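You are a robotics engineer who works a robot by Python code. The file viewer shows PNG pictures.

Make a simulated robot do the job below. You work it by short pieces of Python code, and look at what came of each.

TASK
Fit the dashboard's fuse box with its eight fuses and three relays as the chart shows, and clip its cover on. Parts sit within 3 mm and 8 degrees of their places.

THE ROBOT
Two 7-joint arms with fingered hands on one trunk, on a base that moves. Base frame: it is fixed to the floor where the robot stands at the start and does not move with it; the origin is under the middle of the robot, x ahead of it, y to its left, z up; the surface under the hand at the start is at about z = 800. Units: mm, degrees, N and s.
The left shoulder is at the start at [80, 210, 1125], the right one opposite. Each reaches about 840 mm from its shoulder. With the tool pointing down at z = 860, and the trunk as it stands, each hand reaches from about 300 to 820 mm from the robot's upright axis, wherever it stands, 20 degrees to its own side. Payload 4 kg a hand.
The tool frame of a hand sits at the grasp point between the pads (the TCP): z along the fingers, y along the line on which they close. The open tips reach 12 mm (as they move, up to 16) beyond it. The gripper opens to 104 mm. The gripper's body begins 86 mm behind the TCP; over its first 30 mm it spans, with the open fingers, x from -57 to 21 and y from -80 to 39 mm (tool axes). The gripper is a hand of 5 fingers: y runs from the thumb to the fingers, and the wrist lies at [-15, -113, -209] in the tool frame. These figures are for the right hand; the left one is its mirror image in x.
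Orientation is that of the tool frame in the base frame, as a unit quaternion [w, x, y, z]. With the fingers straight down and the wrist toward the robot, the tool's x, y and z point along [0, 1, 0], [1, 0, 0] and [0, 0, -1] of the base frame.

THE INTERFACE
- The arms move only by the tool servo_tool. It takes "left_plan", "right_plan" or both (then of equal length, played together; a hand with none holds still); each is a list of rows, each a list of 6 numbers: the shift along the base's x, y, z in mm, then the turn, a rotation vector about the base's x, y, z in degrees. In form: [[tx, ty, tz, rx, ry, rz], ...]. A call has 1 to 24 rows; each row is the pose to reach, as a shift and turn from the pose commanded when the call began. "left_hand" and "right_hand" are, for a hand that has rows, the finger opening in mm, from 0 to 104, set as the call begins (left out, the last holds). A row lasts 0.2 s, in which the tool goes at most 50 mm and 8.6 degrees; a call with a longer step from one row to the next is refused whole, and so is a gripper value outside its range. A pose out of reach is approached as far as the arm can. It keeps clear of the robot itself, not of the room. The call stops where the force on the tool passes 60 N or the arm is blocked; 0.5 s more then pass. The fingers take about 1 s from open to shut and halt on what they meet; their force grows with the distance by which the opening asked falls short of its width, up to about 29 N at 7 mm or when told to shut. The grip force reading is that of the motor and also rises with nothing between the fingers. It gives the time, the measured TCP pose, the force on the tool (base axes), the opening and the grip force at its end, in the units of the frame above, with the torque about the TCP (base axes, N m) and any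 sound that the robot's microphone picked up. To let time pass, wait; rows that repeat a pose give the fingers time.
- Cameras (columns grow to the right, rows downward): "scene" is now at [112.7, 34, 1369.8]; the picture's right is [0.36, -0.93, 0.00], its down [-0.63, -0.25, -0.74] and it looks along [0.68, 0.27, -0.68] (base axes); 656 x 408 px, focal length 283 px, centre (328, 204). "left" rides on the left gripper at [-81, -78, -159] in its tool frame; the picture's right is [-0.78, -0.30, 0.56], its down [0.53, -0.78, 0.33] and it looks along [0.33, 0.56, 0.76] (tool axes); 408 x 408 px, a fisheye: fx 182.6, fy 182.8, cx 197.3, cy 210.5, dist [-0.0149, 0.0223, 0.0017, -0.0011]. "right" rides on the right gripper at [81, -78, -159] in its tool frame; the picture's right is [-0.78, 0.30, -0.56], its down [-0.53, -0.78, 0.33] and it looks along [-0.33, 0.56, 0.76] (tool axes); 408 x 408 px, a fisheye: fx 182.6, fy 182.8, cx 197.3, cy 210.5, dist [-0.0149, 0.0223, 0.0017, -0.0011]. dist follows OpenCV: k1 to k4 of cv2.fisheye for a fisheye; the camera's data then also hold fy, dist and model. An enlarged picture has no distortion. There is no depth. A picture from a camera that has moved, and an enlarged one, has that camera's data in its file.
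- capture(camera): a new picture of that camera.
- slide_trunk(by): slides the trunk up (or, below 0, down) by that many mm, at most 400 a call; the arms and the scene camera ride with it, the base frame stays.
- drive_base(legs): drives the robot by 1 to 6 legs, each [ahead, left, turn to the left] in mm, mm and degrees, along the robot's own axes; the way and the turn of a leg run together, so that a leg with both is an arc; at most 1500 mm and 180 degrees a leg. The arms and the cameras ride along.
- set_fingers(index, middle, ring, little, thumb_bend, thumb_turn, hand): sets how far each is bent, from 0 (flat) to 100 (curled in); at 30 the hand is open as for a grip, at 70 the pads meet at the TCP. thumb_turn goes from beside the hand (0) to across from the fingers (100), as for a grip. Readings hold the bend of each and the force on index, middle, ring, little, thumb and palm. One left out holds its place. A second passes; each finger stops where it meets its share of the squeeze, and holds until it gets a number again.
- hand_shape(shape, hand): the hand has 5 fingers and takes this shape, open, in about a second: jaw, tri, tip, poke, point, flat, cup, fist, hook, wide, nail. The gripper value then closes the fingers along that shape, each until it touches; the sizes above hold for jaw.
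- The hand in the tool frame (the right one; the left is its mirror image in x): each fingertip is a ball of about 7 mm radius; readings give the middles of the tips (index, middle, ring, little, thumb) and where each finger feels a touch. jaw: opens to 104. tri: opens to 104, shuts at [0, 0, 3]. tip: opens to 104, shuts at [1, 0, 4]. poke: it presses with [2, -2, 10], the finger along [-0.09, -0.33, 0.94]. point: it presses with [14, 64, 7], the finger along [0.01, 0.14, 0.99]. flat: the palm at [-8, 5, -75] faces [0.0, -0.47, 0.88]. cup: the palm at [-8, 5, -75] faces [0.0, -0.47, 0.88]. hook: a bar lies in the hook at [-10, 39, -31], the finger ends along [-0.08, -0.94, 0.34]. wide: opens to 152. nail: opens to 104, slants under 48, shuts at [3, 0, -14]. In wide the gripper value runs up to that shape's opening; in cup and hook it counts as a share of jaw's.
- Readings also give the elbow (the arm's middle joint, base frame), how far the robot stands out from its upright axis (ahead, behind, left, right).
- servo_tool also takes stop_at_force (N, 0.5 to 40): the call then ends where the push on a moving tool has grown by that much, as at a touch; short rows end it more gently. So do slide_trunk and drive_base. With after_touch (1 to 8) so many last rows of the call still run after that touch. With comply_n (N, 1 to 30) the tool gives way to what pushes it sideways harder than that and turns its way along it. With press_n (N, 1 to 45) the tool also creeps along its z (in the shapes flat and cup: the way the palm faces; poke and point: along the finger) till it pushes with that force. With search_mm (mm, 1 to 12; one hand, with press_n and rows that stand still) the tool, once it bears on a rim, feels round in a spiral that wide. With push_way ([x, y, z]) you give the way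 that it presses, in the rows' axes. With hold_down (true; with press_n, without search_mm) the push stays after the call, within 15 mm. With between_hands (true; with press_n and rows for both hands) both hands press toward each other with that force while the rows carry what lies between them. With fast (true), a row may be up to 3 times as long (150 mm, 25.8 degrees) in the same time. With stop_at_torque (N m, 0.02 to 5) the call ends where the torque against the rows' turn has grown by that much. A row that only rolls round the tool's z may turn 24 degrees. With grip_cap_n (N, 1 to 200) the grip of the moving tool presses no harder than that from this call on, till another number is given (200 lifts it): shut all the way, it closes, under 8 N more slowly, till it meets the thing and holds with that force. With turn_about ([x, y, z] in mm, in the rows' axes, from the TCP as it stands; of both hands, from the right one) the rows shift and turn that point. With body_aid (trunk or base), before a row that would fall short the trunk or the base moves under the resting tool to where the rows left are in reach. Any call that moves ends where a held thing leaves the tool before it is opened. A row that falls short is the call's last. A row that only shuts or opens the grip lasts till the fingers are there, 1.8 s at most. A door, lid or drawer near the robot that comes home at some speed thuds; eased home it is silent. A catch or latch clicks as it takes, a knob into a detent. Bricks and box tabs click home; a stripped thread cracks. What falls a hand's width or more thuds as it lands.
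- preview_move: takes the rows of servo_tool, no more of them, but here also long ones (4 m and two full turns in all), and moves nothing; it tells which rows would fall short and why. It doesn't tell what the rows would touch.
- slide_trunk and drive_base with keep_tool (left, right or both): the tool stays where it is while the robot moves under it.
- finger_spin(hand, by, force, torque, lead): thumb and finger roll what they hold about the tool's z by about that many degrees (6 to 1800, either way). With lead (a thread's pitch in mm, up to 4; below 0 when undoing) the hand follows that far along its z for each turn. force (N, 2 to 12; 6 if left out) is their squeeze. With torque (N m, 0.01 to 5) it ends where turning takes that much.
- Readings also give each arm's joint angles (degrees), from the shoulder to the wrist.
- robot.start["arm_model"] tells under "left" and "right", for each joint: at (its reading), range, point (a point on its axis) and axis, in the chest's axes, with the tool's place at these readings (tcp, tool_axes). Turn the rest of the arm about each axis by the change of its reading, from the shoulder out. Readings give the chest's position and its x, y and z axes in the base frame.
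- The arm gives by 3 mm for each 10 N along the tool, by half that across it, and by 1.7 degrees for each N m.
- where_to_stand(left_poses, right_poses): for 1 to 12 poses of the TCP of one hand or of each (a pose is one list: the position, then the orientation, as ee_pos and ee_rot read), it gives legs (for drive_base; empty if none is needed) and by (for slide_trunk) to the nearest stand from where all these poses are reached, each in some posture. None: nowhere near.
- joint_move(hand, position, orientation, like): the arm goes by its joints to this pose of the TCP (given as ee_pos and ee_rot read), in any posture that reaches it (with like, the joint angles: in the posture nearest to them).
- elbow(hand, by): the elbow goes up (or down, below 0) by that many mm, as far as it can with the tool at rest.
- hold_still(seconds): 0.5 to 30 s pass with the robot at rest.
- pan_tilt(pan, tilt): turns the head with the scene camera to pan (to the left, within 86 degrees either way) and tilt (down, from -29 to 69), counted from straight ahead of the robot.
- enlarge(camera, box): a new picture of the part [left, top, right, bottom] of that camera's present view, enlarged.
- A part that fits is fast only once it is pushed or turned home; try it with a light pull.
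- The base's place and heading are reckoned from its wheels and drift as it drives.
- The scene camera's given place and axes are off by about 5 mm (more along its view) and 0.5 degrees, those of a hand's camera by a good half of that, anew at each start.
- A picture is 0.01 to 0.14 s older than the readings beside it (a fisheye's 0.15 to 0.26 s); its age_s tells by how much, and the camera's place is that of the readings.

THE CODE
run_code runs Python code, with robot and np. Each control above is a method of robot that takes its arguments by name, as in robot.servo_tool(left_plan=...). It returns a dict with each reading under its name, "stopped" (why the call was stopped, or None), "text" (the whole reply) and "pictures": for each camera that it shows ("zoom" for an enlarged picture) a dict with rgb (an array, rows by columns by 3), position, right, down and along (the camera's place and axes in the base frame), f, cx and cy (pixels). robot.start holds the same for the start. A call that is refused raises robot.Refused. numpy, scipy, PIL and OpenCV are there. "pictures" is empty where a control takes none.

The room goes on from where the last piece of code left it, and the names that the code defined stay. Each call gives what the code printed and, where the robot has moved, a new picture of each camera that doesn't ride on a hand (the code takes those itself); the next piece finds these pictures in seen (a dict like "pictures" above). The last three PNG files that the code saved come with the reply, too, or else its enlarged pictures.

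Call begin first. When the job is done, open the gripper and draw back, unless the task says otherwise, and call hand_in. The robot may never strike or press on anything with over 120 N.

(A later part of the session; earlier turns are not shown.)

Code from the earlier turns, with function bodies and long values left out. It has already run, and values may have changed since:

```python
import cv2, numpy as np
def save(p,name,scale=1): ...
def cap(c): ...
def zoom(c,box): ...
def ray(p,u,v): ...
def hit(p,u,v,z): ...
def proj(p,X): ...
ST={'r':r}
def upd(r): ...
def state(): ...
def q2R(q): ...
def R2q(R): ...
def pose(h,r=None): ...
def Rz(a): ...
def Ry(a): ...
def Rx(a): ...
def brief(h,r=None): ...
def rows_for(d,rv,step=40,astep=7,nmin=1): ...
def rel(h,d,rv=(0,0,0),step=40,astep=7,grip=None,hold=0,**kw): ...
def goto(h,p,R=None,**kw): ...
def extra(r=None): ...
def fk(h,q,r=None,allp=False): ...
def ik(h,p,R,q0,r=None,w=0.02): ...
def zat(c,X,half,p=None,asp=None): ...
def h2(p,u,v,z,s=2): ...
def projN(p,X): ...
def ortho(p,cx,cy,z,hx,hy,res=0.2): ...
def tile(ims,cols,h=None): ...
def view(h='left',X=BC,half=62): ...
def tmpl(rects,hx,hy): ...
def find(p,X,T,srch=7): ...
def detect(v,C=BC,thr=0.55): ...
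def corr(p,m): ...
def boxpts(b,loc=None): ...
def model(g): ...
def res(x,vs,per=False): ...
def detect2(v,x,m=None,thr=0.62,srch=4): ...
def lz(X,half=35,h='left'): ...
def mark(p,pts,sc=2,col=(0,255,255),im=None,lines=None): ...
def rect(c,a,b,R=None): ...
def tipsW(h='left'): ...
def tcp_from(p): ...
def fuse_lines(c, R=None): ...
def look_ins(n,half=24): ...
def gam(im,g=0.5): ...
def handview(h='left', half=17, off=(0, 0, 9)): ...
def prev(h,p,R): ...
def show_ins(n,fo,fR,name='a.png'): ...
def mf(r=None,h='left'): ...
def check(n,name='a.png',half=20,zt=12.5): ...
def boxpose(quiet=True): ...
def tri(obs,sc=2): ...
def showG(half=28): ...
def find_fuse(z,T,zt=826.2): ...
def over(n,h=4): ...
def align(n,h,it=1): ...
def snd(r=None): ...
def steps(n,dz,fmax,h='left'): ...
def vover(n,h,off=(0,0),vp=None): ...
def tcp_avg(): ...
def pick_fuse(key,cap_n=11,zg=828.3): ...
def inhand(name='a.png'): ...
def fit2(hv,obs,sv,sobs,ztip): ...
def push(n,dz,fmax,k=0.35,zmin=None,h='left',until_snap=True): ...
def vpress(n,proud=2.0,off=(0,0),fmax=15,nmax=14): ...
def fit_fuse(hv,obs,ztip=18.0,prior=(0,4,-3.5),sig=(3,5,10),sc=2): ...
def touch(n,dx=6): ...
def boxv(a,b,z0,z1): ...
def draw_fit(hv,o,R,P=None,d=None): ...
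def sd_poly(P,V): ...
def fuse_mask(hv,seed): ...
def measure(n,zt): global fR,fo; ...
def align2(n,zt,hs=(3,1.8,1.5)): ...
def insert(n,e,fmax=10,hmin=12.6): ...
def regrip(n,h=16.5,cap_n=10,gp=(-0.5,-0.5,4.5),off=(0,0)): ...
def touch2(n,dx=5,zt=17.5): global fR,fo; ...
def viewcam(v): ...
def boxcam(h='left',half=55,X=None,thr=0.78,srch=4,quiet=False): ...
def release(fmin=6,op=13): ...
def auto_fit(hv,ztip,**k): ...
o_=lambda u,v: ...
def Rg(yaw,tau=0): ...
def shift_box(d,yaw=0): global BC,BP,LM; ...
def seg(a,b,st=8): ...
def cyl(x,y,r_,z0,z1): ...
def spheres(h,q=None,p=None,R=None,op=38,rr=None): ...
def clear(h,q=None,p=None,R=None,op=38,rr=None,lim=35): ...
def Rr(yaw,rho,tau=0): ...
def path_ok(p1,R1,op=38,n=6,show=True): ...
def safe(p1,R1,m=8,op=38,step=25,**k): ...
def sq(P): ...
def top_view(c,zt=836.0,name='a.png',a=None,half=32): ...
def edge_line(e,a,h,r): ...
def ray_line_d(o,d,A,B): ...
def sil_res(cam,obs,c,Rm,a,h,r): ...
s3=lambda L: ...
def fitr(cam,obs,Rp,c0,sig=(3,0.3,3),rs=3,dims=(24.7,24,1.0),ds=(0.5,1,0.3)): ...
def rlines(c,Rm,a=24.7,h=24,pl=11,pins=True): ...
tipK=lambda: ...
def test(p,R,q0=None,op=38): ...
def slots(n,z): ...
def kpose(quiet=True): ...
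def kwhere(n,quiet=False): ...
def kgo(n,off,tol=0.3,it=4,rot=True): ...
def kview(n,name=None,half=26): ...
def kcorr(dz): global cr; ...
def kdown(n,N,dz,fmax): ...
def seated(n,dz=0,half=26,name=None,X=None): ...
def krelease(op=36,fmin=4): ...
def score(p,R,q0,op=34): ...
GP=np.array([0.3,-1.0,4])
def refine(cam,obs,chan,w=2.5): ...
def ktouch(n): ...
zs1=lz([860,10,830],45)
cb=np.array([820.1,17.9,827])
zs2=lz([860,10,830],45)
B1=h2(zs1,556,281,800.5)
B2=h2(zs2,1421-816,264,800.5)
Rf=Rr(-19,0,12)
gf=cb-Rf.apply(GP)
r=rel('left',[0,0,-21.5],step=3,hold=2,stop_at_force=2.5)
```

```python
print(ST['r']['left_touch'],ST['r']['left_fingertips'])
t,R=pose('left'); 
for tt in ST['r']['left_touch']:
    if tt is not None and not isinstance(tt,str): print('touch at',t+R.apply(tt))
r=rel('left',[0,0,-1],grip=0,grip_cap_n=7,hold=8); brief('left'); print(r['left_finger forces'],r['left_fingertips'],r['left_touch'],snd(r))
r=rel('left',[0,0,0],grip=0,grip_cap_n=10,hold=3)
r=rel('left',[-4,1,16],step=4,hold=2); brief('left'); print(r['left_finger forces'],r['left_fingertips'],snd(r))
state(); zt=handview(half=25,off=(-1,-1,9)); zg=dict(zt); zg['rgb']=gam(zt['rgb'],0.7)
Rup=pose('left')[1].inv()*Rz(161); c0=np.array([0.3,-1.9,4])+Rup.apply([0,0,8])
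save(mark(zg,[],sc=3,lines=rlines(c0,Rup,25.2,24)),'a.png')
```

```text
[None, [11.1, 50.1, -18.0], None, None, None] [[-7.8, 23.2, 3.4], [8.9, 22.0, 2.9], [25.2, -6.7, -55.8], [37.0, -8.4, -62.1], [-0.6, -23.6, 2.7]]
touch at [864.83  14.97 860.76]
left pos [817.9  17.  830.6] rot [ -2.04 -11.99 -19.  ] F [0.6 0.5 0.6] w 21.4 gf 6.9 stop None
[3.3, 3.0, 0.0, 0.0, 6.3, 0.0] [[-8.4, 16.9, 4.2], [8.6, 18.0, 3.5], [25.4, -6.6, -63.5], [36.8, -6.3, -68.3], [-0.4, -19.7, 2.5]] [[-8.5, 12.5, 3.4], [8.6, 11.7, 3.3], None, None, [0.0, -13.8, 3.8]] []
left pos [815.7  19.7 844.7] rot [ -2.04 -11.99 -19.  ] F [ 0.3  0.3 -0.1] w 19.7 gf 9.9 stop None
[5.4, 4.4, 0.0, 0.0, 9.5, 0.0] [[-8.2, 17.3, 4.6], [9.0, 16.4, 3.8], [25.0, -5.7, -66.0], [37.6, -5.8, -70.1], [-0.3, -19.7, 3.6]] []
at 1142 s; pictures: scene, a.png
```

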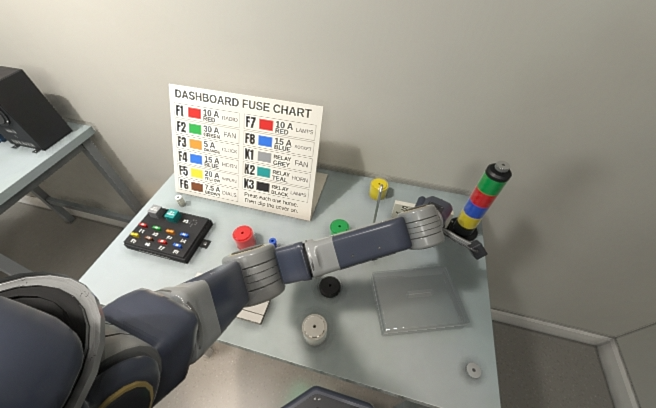

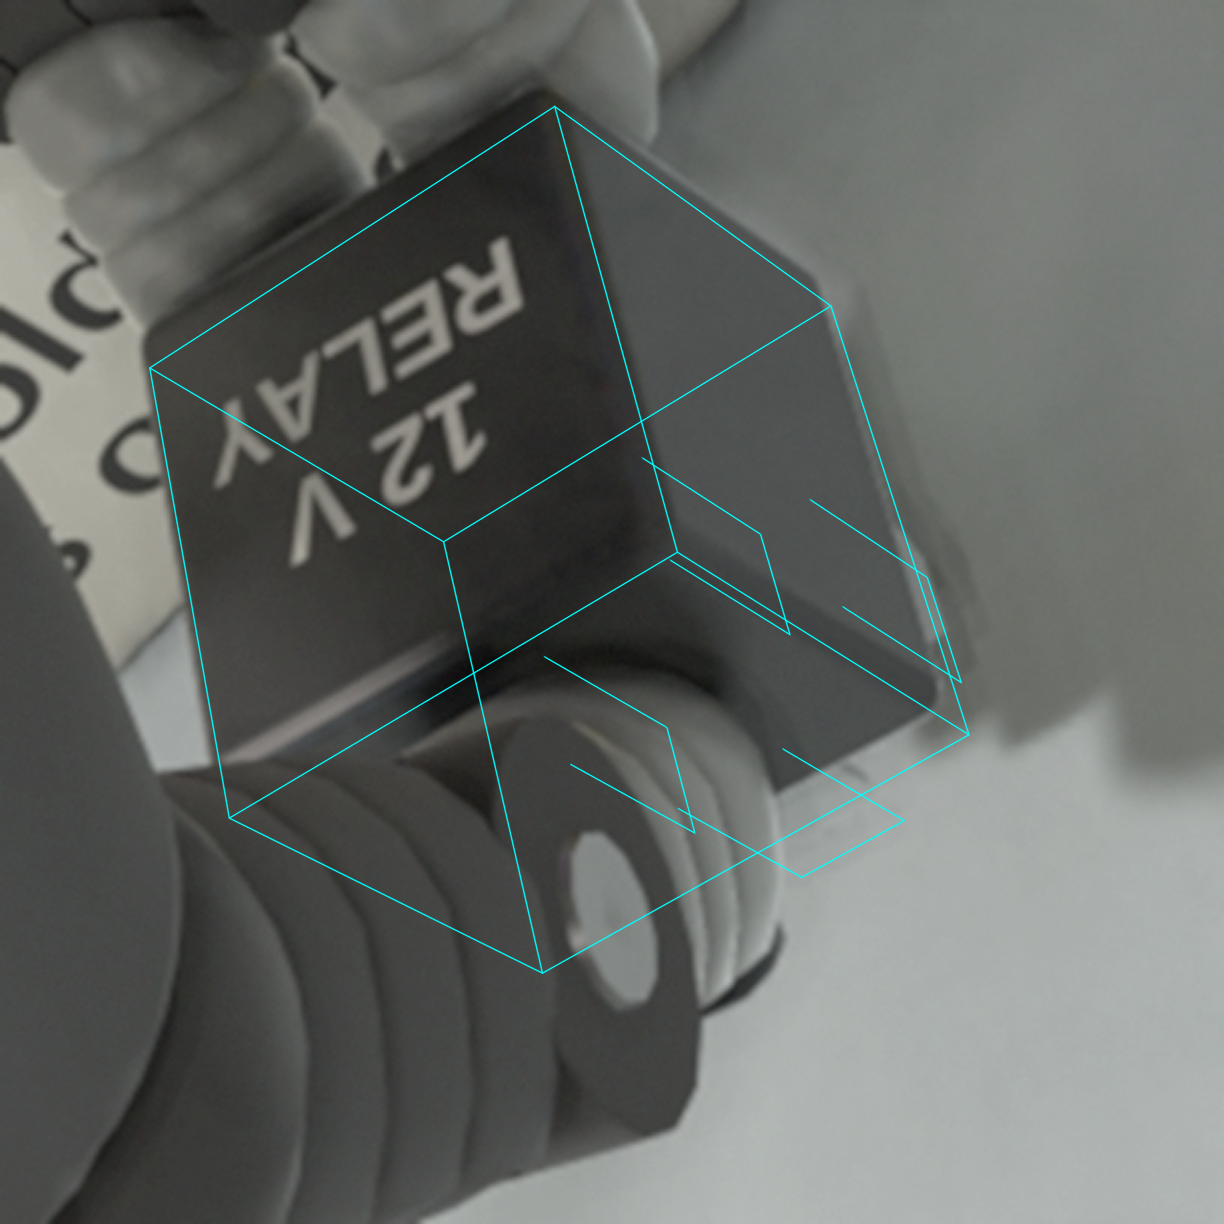

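```python
for p,R in (([800,24,885],Rr(-19,0,12)),([780,28,925],Rr(-19,0,12)),([660,70,960],Rr(-19,0,12)),([640,200,970],Rr(-19,0,12)),([600,420,950],Rr(0,0,12))):
    safe(p,R,op=25,m=10)
for P in ([530,640,835],[540,720,835]):
    print(P); q=None
    for yaw in (0,30,60,90,110,130): print(yaw,end=' '); q=test(P,Rr(yaw,0,12),q,op=34)
    for yaw in (90,45,0,-30,-50,-70,-90): print(yaw,end=' '); q=test(P,Rr(yaw,0,0),q,op=34)
```

```text
path [(23, 'fing', 'sign'), (26, 'fing', 'sign'), (30, 'fing', 'sign')]
left pos [798.8  24.6 886.9] rot [ -2.12 -12.07 -19.  ] F [1.1 0.  0.1] w 19.7 gf 10.5 stop None
  now [] [535.8, 351.4, 980.5] []
  path []
left pos [781.1  28.4 924.8] rot [ -2.12 -12.07 -19.  ] F [-0.3 -0.2 -0.6] w 19.7 gf 10.2 stop None
  now [] [539.9, 353.3, 988.8] []
  path []
left pos [660.2  67.  960.5] rot [ -1.79 -12.07 -19.  ] F [0.3 0.  0.1] w 19.6 gf 10.4 stop None
  now [] [508.9, 371.9, 958.6] []
  path []
left pos [640.5 200.8 972.1] rot [ -2.04 -11.5  -19.01] F [-0.2  0.1  0.1] w 19.6 gf 10.4 stop None
  now [] [416.2, 437.9, 921.4] []
  path []
left pos [600.3 420.9 948.9] rot [  0.32 -12.02   0.32] F [ 1.1  0.5 -0.4] w 20.0 gf 9.7 stop None
  now [] [300.1, 303.9, 900.9] []
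[530, 640, 835]
0 [102.  10. -25. 100.  52. -93. -66.] 0 elbow [307. 387. 898.] []
30 [102.  -5. -27. 114.  32. -74. -45.] 0 elbow [324. 307. 899.] []
60 [105. -17. -42. 119.  -5. -58.  -9.] 0 elbow [337. 250. 914.] []
90 [107. -12. -64. 114. -45. -71.  43.] 0 elbow [327. 279. 904.] []
110 [  86.    9.  -62.  105.  -41. -102.   75.] 0 elbow [309. 395. 899.] []
130 [  49.   16.  -25.   94.  -45. -115.   87.] 0 elbow [359. 408. 903.] []
90 [ 59.   3. -18. 112. -26. -90.  43.] 0 elbow [317. 356. 895.] []
45 [ 70.   1.  -8. 115.  10. -80. -15.] 0 elbow [315. 340. 896.] []
0 [ 78.  14.  -5. 101.  37. -99. -61.] 0 elbow [333. 405. 900.] []
-30 [  79.   24.   -9.   88.   44. -112.  -83.] 0 elbow [340. 457. 914.] []
-50 [  89.   33.  -29.   79.   55. -115.  -93.] 0 elbow [317. 501. 935.] []
-70 [  93.   43.  -48.   71.   68. -115. -105.] 0 elbow [298. 548. 968.] []
-90 [  92.   53.  -63.   66.   77. -115. -119.] 0 elbow [ 298.  586. 1007.] []
[540, 720, 835]
0 [ 97.  25. -23.  82.  56. -88. -68.] 0 elbow [302. 464. 917.] []
30 [ 95.  11. -22.  99.  37. -72. -42.] 0 elbow [312. 393. 898.] []
60 [ 88.   3. -27. 107.   2. -61.  -1.] 0 elbow [314. 354. 895.] []
90 [ 76.   8. -32. 103. -31. -75.  46.] 0 elbow [319. 382. 897.] []
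110 [ 67.  17. -32.  94. -38. -93.  68.] 0 elbow [341. 423. 904.] []
130 [  58.   26.  -29.   82.  -38. -108.   86.] 0 elbow [376. 458. 919.] []
90 [ 73.  17. -26.  99. -17. -87.  41.] 0 elbow [334. 422. 903.] []
45 [ 86.  16. -23. 100.  17. -79. -15.] 0 elbow [320. 419. 903.] []
0 [ 90.  29. -22.  83.  45. -93. -60.] 0 elbow [316. 482. 925.] []
-30 [  88.   40.  -24.   67.   54. -104.  -85.] 0 elbow [322. 533. 955.] []
-50 [  85.   47.  -28.   56.   57. -110. -102.] 0 elbow [333. 562. 980.] []
-70 [  81.   54.  -33.   45.   58. -115. -120.] 0 elbow [ 349.  584. 1006.] []
-90 [  80.   62.  -54.   38.   71. -115. -135.] 0 elbow [ 352.  611. 1045.] []
at 1150 s; pictures: scene
```

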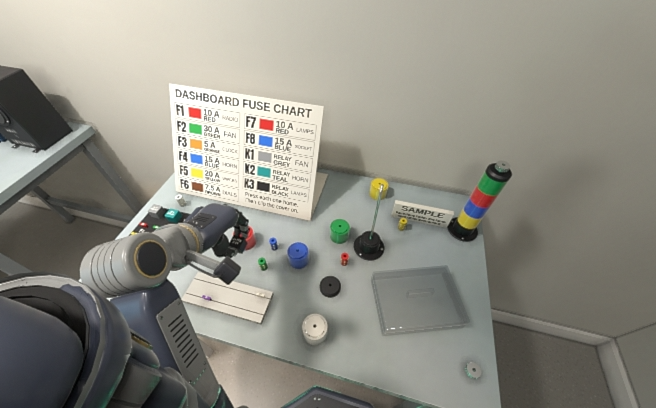

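```python
for p,R in (([560,600,930],Rr(30,0,12)),([535,690,900],Rr(70,0,12)),([535,690,870],Rr(100,0,12)),([535,690,855],Rr(125,0,12))):
    prev('left',p,R); safe(p,R,op=25,m=10); print(ST['r']['left_joint angles'],ST['r']['left_finger forces'])
state(); zt=handview(half=25,off=(-1,-1,9)); zg=dict(zt); zg['rgb']=gam(zt['rgb'],0.7)
save(mark(zg,[],sc=3),'a.png')
```

```text
['every row is in reach', 'left fingertips at the last pose, as now bent (base frame): [[578.0, 600.0, 928.0], [569.0, 616.0, 928.0], [530.0, 612.0, 992.0], [522.0, 622.0, 996.0], [543.0, 590.0, 921.0]]']
  path []
left pos [559.9 597.8 928.4] rot [  3.12 -11.66  29.8 ] F [ 0.1  0.2 -0.5] w 19.9 gf 9.4 stop None
  now [] [315.8, 350.7, 894.0] []
[90.7, 2.5, -28.9, 129.7, 24.4, -87.4, -22.2] [6.0, 4.1, 0.1, 0.1, 10.1, 0.0]
['every row is in reach', 'left fingertips at the last pose, as now bent (base frame): [[548.0, 704.0, 900.0], [531.0, 712.0, 900.0], [504.0, 683.0, 964.0], [492.0, 685.0, 967.0], [528.0, 674.0, 893.0]]']
  path []
left pos [532.7 693.5 901.1] rot [  7.18 -10.98  70.03] F [-0.2 -0.2 -0.6] w 19.3 gf 9.8 stop None
  now [] [312.7, 370.3, 894.8] []
[83.6, 5.7, -30.6, 119.8, -11.0, -77.3, 16.4] [5.1, 4.7, 0.0, 0.0, 9.9, 0.1]
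['every row is in reach', 'left fingertips at the last pose, as now bent (base frame): [[542.0, 706.0, 868.0], [524.0, 704.0, 869.0], [515.0, 666.0, 933.0], [503.0, 662.0, 936.0], [539.0, 670.0, 862.0]]']
  path []
left pos [537.2 687.9 869.6] rot [10.81 -8.59 99.62] F [ 0.5 -0.2 -0.5] w 20.2 gf 9.9 stop None
  now [] [327.4, 399.3, 898.4] []
[70.3, 11.1, -35.6, 108.0, -37.5, -92.9, 55.9] [5.6, 4.4, 0.1, 0.0, 10.1, 0.0]
['every row is in reach', 'left fingertips at the last pose, as now bent (base frame): [[532.0, 709.0, 854.0], [517.0, 700.0, 854.0], [524.0, 661.0, 918.0], [515.0, 653.0, 922.0], [545.0, 675.0, 847.0]]']
  path []
left pos [533.3 690.1 855.3] rot [ 13.04  -6.87 124.07] F [-0.4  0.1 -0.1] w 20.2 gf 10.1 stop None
  now [] [363.1, 442.1, 908.5] []
[60.7, 21.2, -32.6, 93.6, -40.4, -110.5, 79.5] [5.5, 4.4, 0.0, 0.0, 10.2, 0.1]
at 1158 s; pictures: scene, a.png
```

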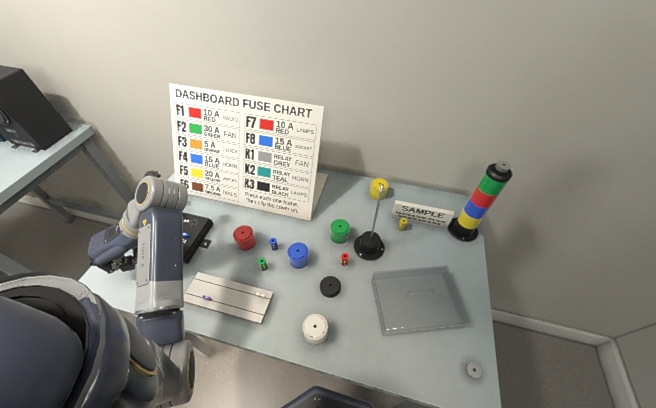

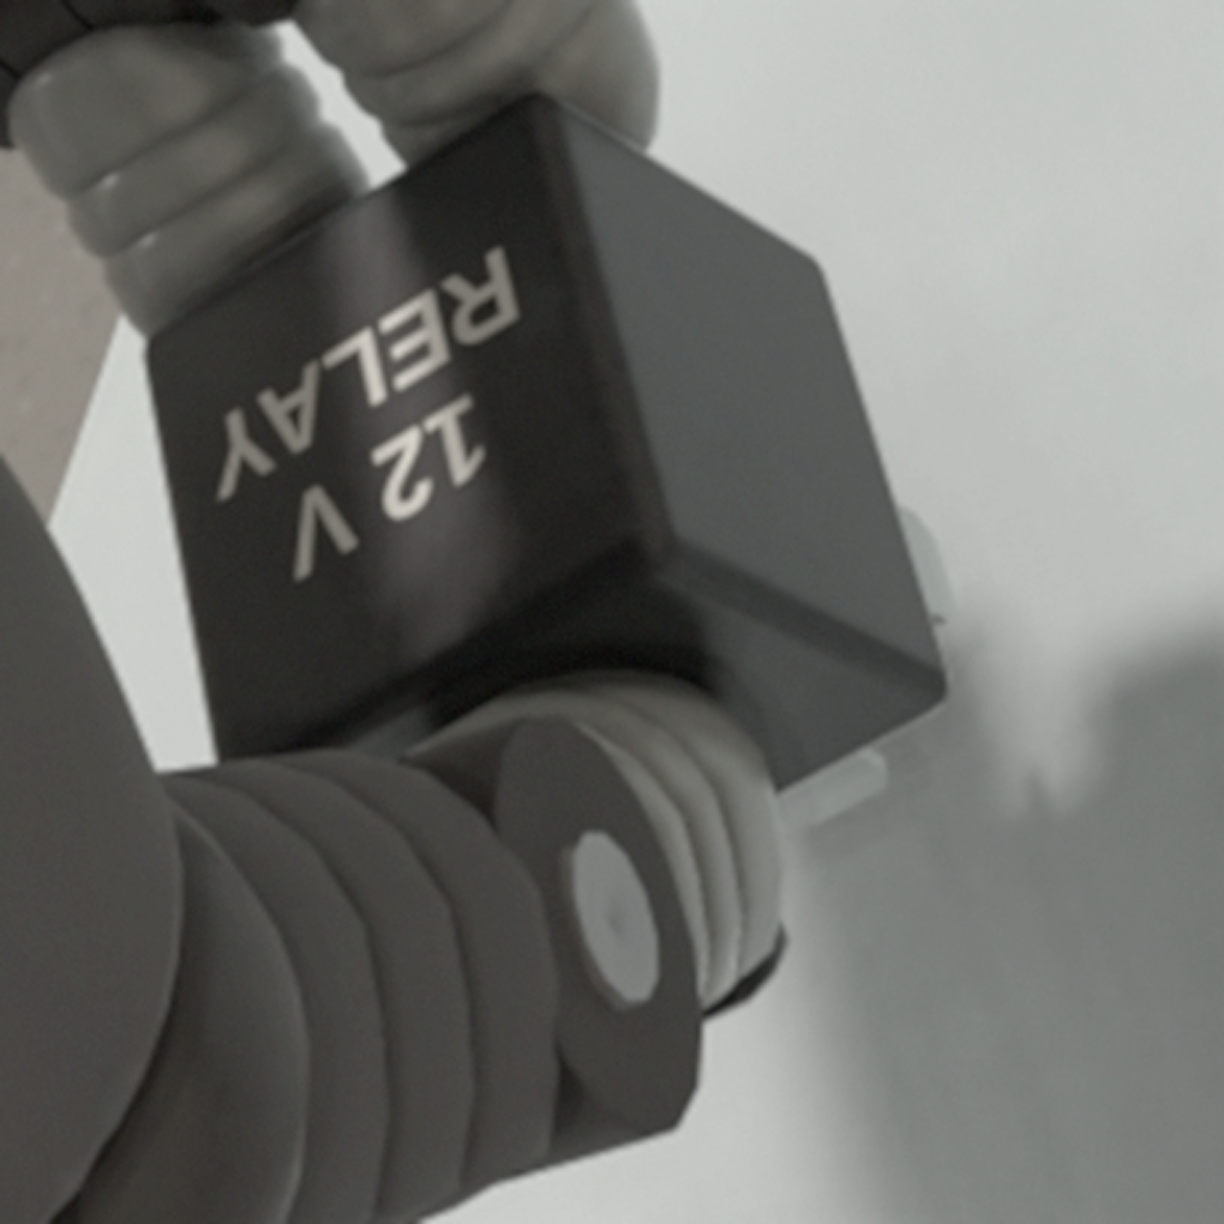

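```python
obs=[(((-1,1,1),(-1,-1,1)),s3([(175,322),(380,187),(510,104)])),
     (((1,-1,1),(-1,-1,1)),s3([(147,380),(217,750)])),
     (((-1,1,1),(-1,1,0)),s3([(660,161),(800,250)])),
     (((-1,1,0),(1,1,0)),s3([(827,290),(897,505)])),
     (((1,1,0),(1,-1,0)),s3([(930,707),(790,785)]))]
Rup=Rr(0,0,9).inv()*Rz(180); c0=np.array([0.3,-1.6,4])+Rup.apply([0,0,8])
obs2=refine(zt,obs,lambda I:I.mean(2))
cr,Rrel,dm=fitr(zt,obs2,Rup,c0,sig=(3,0.5,3),rs=5,dims=(25.2,24,0.8),ds=(0.15,0.15,0.2))
print((pose('left')[1]*Rrel).apply([0,0,1]),(pose('left')[1]*Rrel).apply([1,0,0]))
save(mark(zg,[],sc=3,lines=rlines(cr,Rrel,dm[0],dm[1])),'a.png')
```

```text
c [-0.5  -0.22 -6.46] rot [ 0.21 -2.35  1.45] dims [25.08 24.1   0.85] rms 0.04356544201567778 sd [0.4  0.39 0.79 0.28 0.18 0.17 0.13 0.13 0.19]
[-0.   -0.06  1.  ] [ 0.54 -0.84 -0.05]
at 1158 s; pictures: a.png
```

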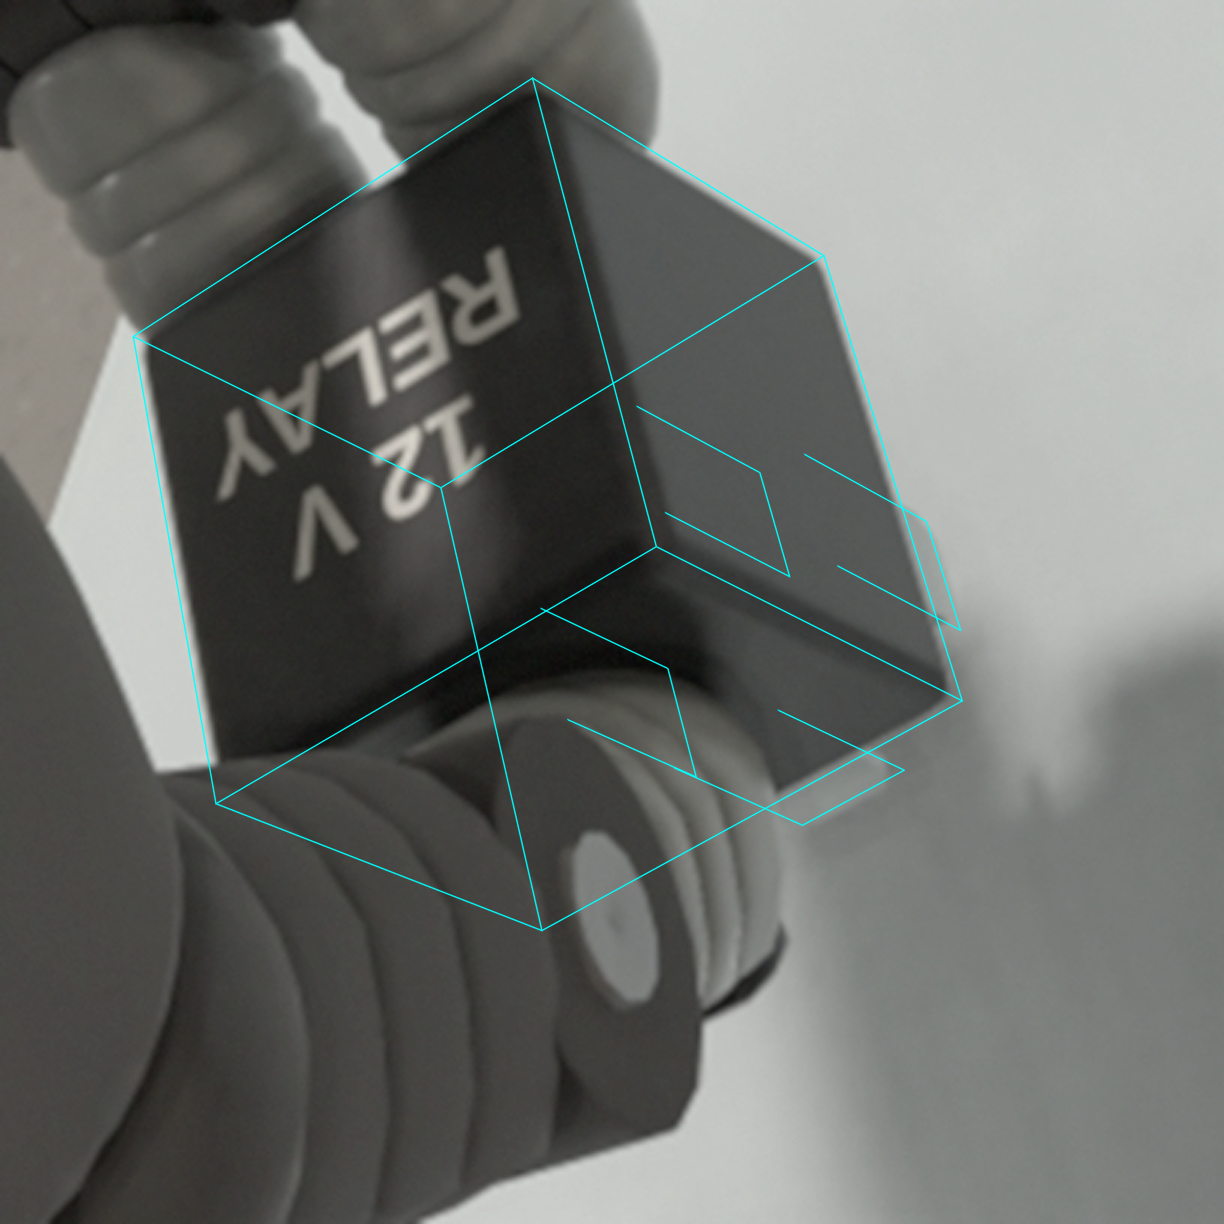

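```python
Rd=Rz(-55)*Rrel.inv(); pd=np.array([535,690,800.5+7])-Rd.apply(tipK()); prev('left',pd,Rd)
r=goto('left',pd,Rd,step=5,hold=3,stop_at_force=3); brief('left'); print((pose('left')[1]*Rrel).apply([0,0,1]),r['left_joint angles'])
for i in range(14):
    r=rel('left',[0,0,-0.8],hold=3); f=mf(r); t,R=pose('left'); print(i,f,t+R.apply(tipK()),snd(r))
    if f[2]>1.0: break
z=handview(half=25,off=(-1,-1,9)); z['rgb']=gam(z['rgb'],0.7); save(mark(z,[],sc=2,lines=rlines(cr,Rrel,dm[0],dm[1])),'a.png')
```

```text
['every row is in reach', 'left fingertips at the last pose, as now bent (base frame): [[532.0, 710.0, 833.0], [517.0, 700.0, 834.0], [526.0, 665.0, 900.0], [517.0, 657.0, 905.0], [546.0, 676.0, 829.0]]']
left pos [535.1 691.3 836.5] rot [ 10.93  -3.11 126.4 ] F [ 0.  -0.1 -0.8] w 20.2 gf 9.5 stop None
[-0.01 -0.    1.  ] [61.7, 22.6, -33.0, 89.6, -36.1, -111.1, 82.0]
0 [ 0.07 -0.17 -0.78] [535.85 692.46 805.13] []
1 [ 0.1   0.02 -0.26] [537.45 691.36 805.53] []
2 [ 0.07 -0.14 -0.03] [537.15 691.36 802.33] []
3 [ 0.04  0.18 -0.36] [537.15 691.46 802.33] []
4 [-0.26 -0.31 -0.63] [537.15 691.46 802.33] []
5 [ 0.41 -0.1   1.4 ] [536.07 691.11 802.23] []
at 1165 s; pictures: scene, a.png
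```

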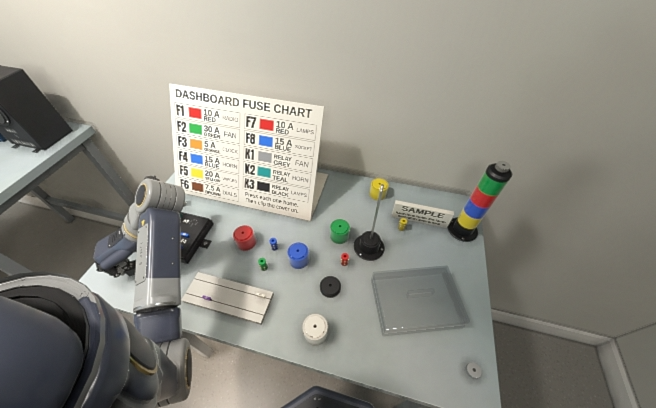

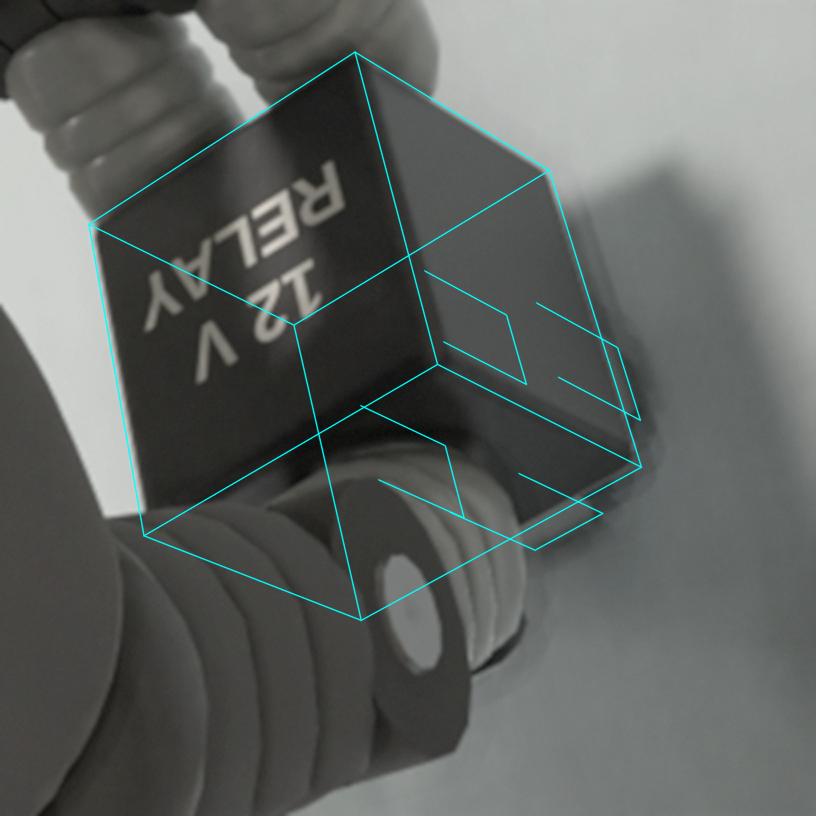

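```python
r=rel('left',[0,0,0],grip=38,hold=7); print(mf(r),snd(r),r['left_finger forces'])
r=rel('left',[0,0,45],step=5,hold=1); brief('left')
g=top_view([536.5,691.2],835.5,name='b.png',a=-55)
for p,R in (([536,691,890],Rr(70,0,8)),([536,691,890],Rr(10,0,8)),([536,691,875],Rr(-25,0,8)),([536,691,856],Rr(-55,0,8))):
    prev('left',p,R); safe(p,R,op=38,m=10); print(ST['r']['left_joint angles'])
g=top_view([536.5,691.2],835.5,a=-55)
```

```text
[-0.09  0.01  0.23] [] [0.1, 0.0, 0.0, 0.0, 0.0, 0.0]
left pos [533.3 690.1 874.9] rot [ 10.83  -3.01 126.41] F [ 1.1  0.2 -0.4] w 37.8 gf 0.1 stop None
grip point [534.26 689.84 870.52] minus centre [-2.24 -1.36]
['every row is in reach', 'left fingertips at the last pose, as now bent (base frame): [[555.0, 714.0, 890.0], [539.0, 720.0, 890.0], [509.0, 687.0, 944.0], [498.0, 689.0, 951.0], [528.0, 667.0, 884.0]]']
  path []
left pos [536.9 691.6 891.8] rot [ 5.44 -6.65 69.78] F [0.4 0.4 0.8] w 37.8 gf 0.1 stop None
  now [] [324.0, 383.4, 898.0] []
[71.3, 8.2, -18.7, 116.8, -10.7, -81.4, 15.6]
['every row is in reach', 'left fingertips at the last pose, as now bent (base frame): [[564.0, 687.0, 888.0], [561.0, 704.0, 888.0], [518.0, 714.0, 942.0], [514.0, 724.0, 949.0], [510.0, 687.0, 882.0]]']
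  path []
left pos [536.9 692.  887. ] rot [ 0.41 -7.72 10.15] F [ 0.4 -1.   0.4] w 37.8 gf 0.2 stop None
  now [] [324.6, 445.3, 909.6] []
[87.8, 21.0, -12.4, 100.6, 44.4, -95.7, -50.1]
['every row is in reach', 'left fingertips at the last pose, as now bent (base frame): [[555.0, 671.0, 876.0], [563.0, 687.0, 876.0], [533.0, 719.0, 930.0], [535.0, 730.0, 937.0], [512.0, 702.0, 870.0]]']
  path []
left pos [536.7 690.4 876.5] rot [ -1.96  -8.01 -25.25] F [ 0.2 -0.1  0.9] w 37.8 gf 0.1 stop None
  now [] [324.2, 511.0, 936.0] []
[87.6, 34.0, -14.8, 79.2, 57.5, -110.1, -78.4]
['every row is in reach', 'left fingertips at the last pose, as now bent (base frame): [[543.0, 664.0, 856.0], [556.0, 674.0, 856.0], [547.0, 717.0, 910.0], [554.0, 725.0, 917.0], [519.0, 713.0, 850.0]]']
  path []
left pos [534.1 692.6 857.3] rot [ -3.71  -7.25 -54.42] F [-0.9 -0.1  0.9] w 37.8 gf 0.2 stop None
  now [] [316.7, 565.6, 977.3] []
[89.3, 46.6, -32.5, 59.3, 68.1, -115.2, -101.2]
grip point [534.65 691.84 852.74] minus centre [-1.85  0.64]
at 1181 s; pictures: scene, b.png, a.png
```

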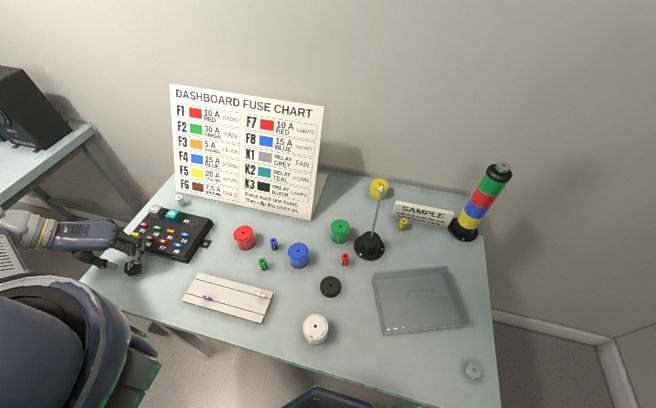

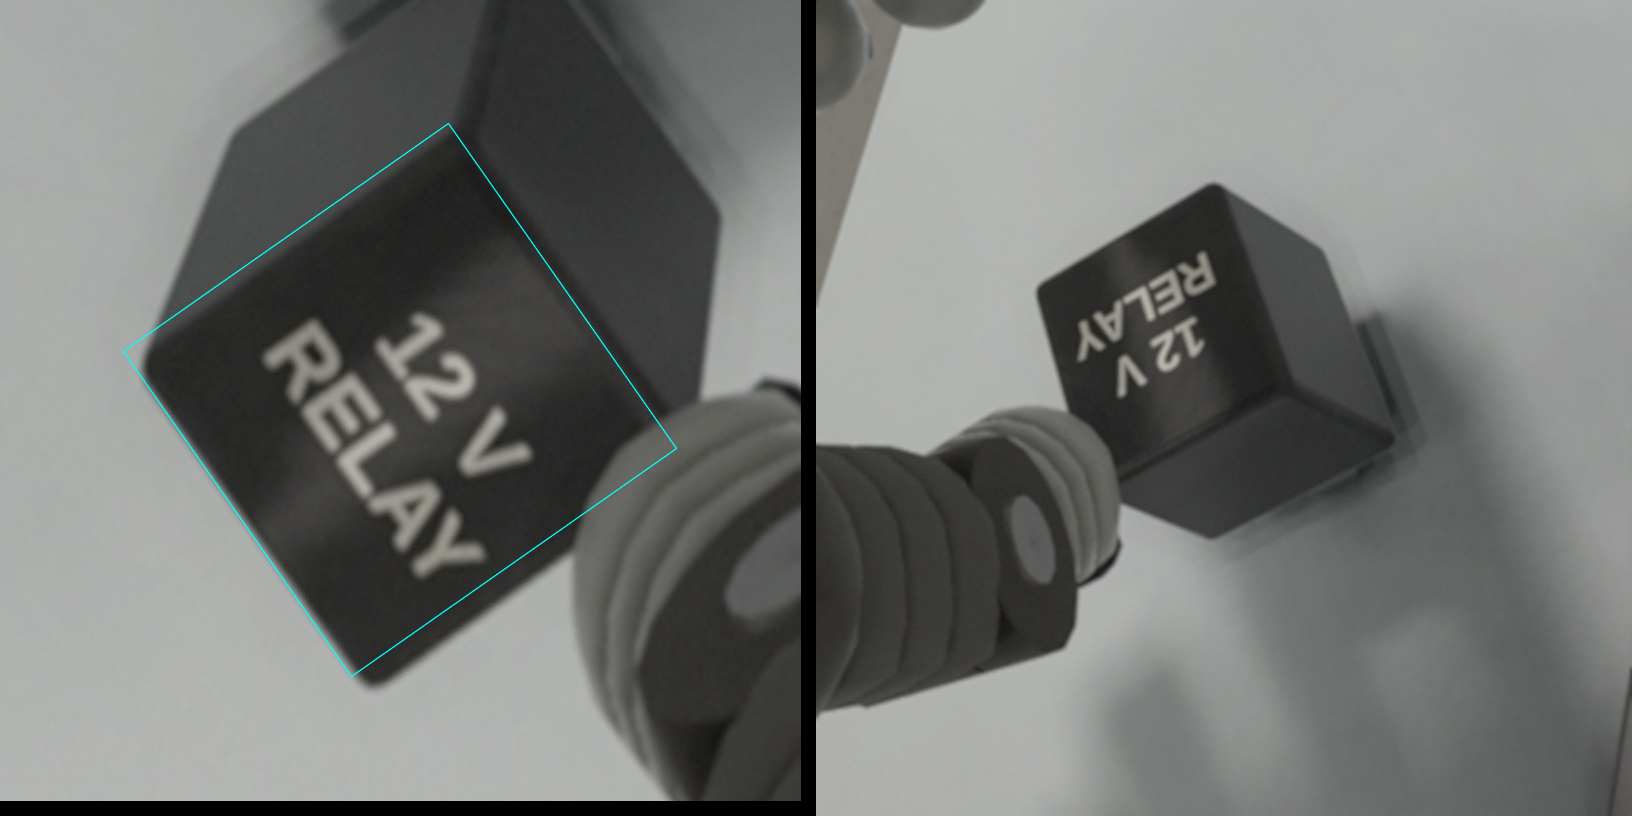

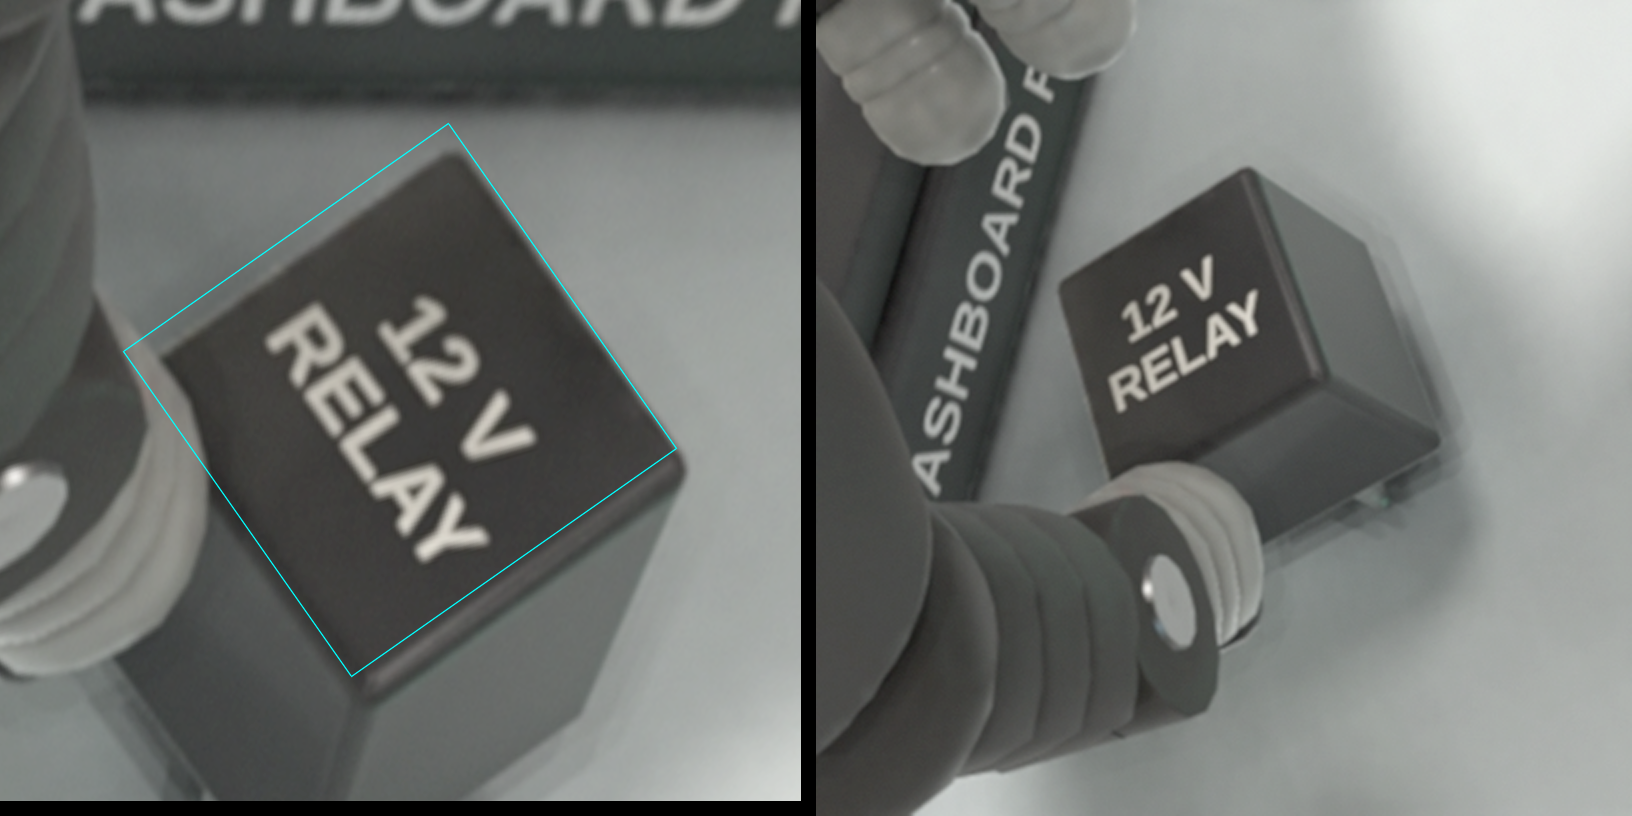

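```python
r=rel('left',[0.9,-2.2,-4],step=3,hold=1,stop_at_force=2.5)
r=rel('left',[0,0,-21.7],step=3,hold=2,stop_at_force=2.5); brief('left'); print(r['left_finger forces'],snd(r),r['left_joint angles'])
g=top_view([535.2,690.4],835.5,a=-55)
```

```text
left pos [536.3 687.5 830.4] rot [ -3.79  -7.16 -54.57] F [ 0.2 -0.7 -0.3] w 37.8 gf 0.0 stop None
[0.0, 0.0, 0.0, 0.0, 0.0, 0.1] [] [89.2, 44.6, -33.2, 57.5, 66.4, -112.6, -104.1]
grip point [534.84 687.7  827.7 ] minus centre [-0.36 -2.7 ]
at 1184 s; pictures: scene, a.png
```

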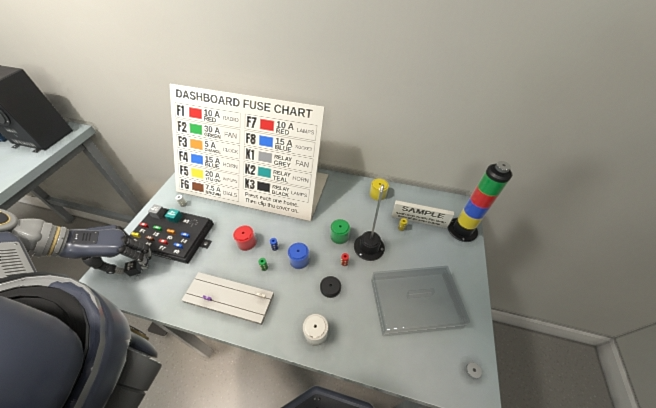

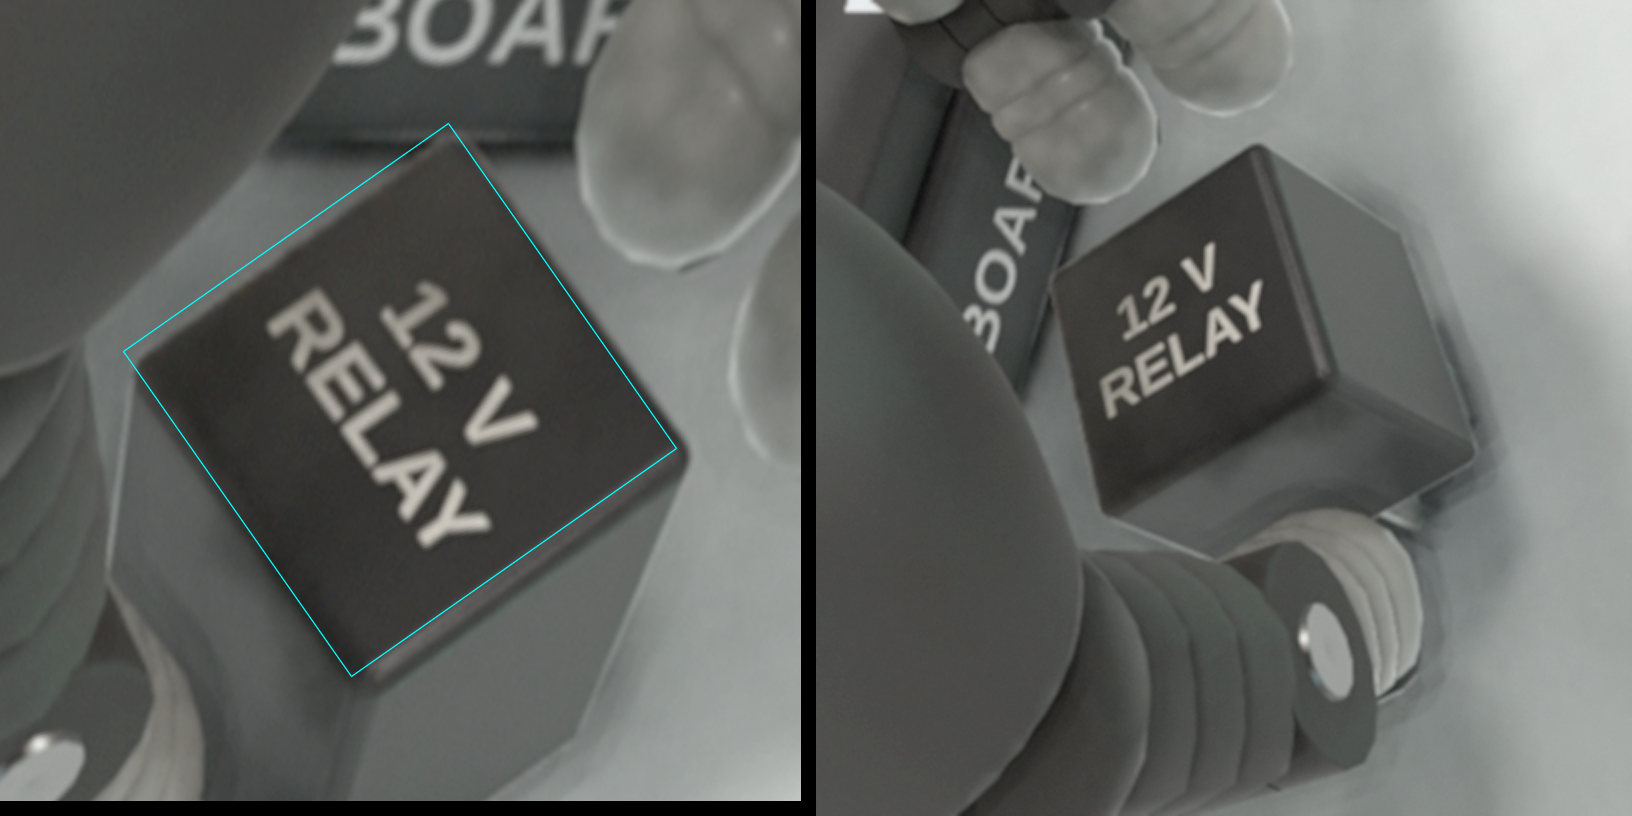

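```python
r=rel('left',[0.2,0.6,-0.9],hold=1)
r=rel('left',[0,0,0],grip=0,grip_cap_n=7,hold=9); print(r['left_finger forces'],r['left_fingertips'],r['left_touch'],snd(r))
r=rel('left',[0,0,0],grip=0,grip_cap_n=10,hold=3)
r=rel('left',[0,0,14],step=4,hold=1); brief('left'); print(r['left_finger forces'],snd(r))
for p,R in (([535,689,870],Rr(-35,0,8)),([545,670,910],Rr(0,0,8)),([683,621,905],Rr(0,0,8))):
    safe(p,R,op=25,m=10)
print(ST['r']['left_finger forces'])
state(); zt=handview(half=25,off=(-1,-1,9)); zg=dict(zt); zg['rgb']=gam(zt['rgb'],0.6)
save(mark(zg,[],sc=3),'a.png')
```

```text
[3.1, 3.9, 0.0, 0.1, 7.1, 0.0] [[-8.6, 17.4, 3.8], [9.1, 16.8, 4.1], [24.3, -5.0, -65.1], [36.9, -5.8, -69.9], [0.1, -20.1, 2.8]] [[-8.9, 11.3, 2.4], [8.5, 11.2, 2.8], None, None, [-0.1, -14.8, 3.4]] []
left pos [536.9 688.2 843.3] rot [ -3.87  -7.24 -54.31] F [-0.3  0.3 -0.2] w 20.3 gf 10.4 stop None
[4.8, 4.6, 0.1, 0.0, 9.4, 0.1] []
  path []
left pos [533.6 688.6 869.6] rot [ -2.31  -7.58 -35.17] F [-0.4 -0.3 -0.2] w 20.3 gf 10.0 stop None
  now [] [304.9, 531.3, 950.7] []
  path []
left pos [546.2 670.5 910.6] rot [ 0.16 -8.28 -0.16] F [-0.3  0.5 -0.6] w 20.2 gf 9.7 stop None
  now [] [312.7, 467.1, 918.1] []
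  path []
left pos [682.1 620.7 903.4] rot [ 0.24 -8.19 -0.16] F [ 0.6  0.2 -0.4] w 20.2 gf 9.4 stop None
  now [] [350.0, 479.4, 923.8] []
[4.6, 4.9, 0.0, 0.0, 9.7, 0.0]
at 1197 s; pictures: scene, a.png
```

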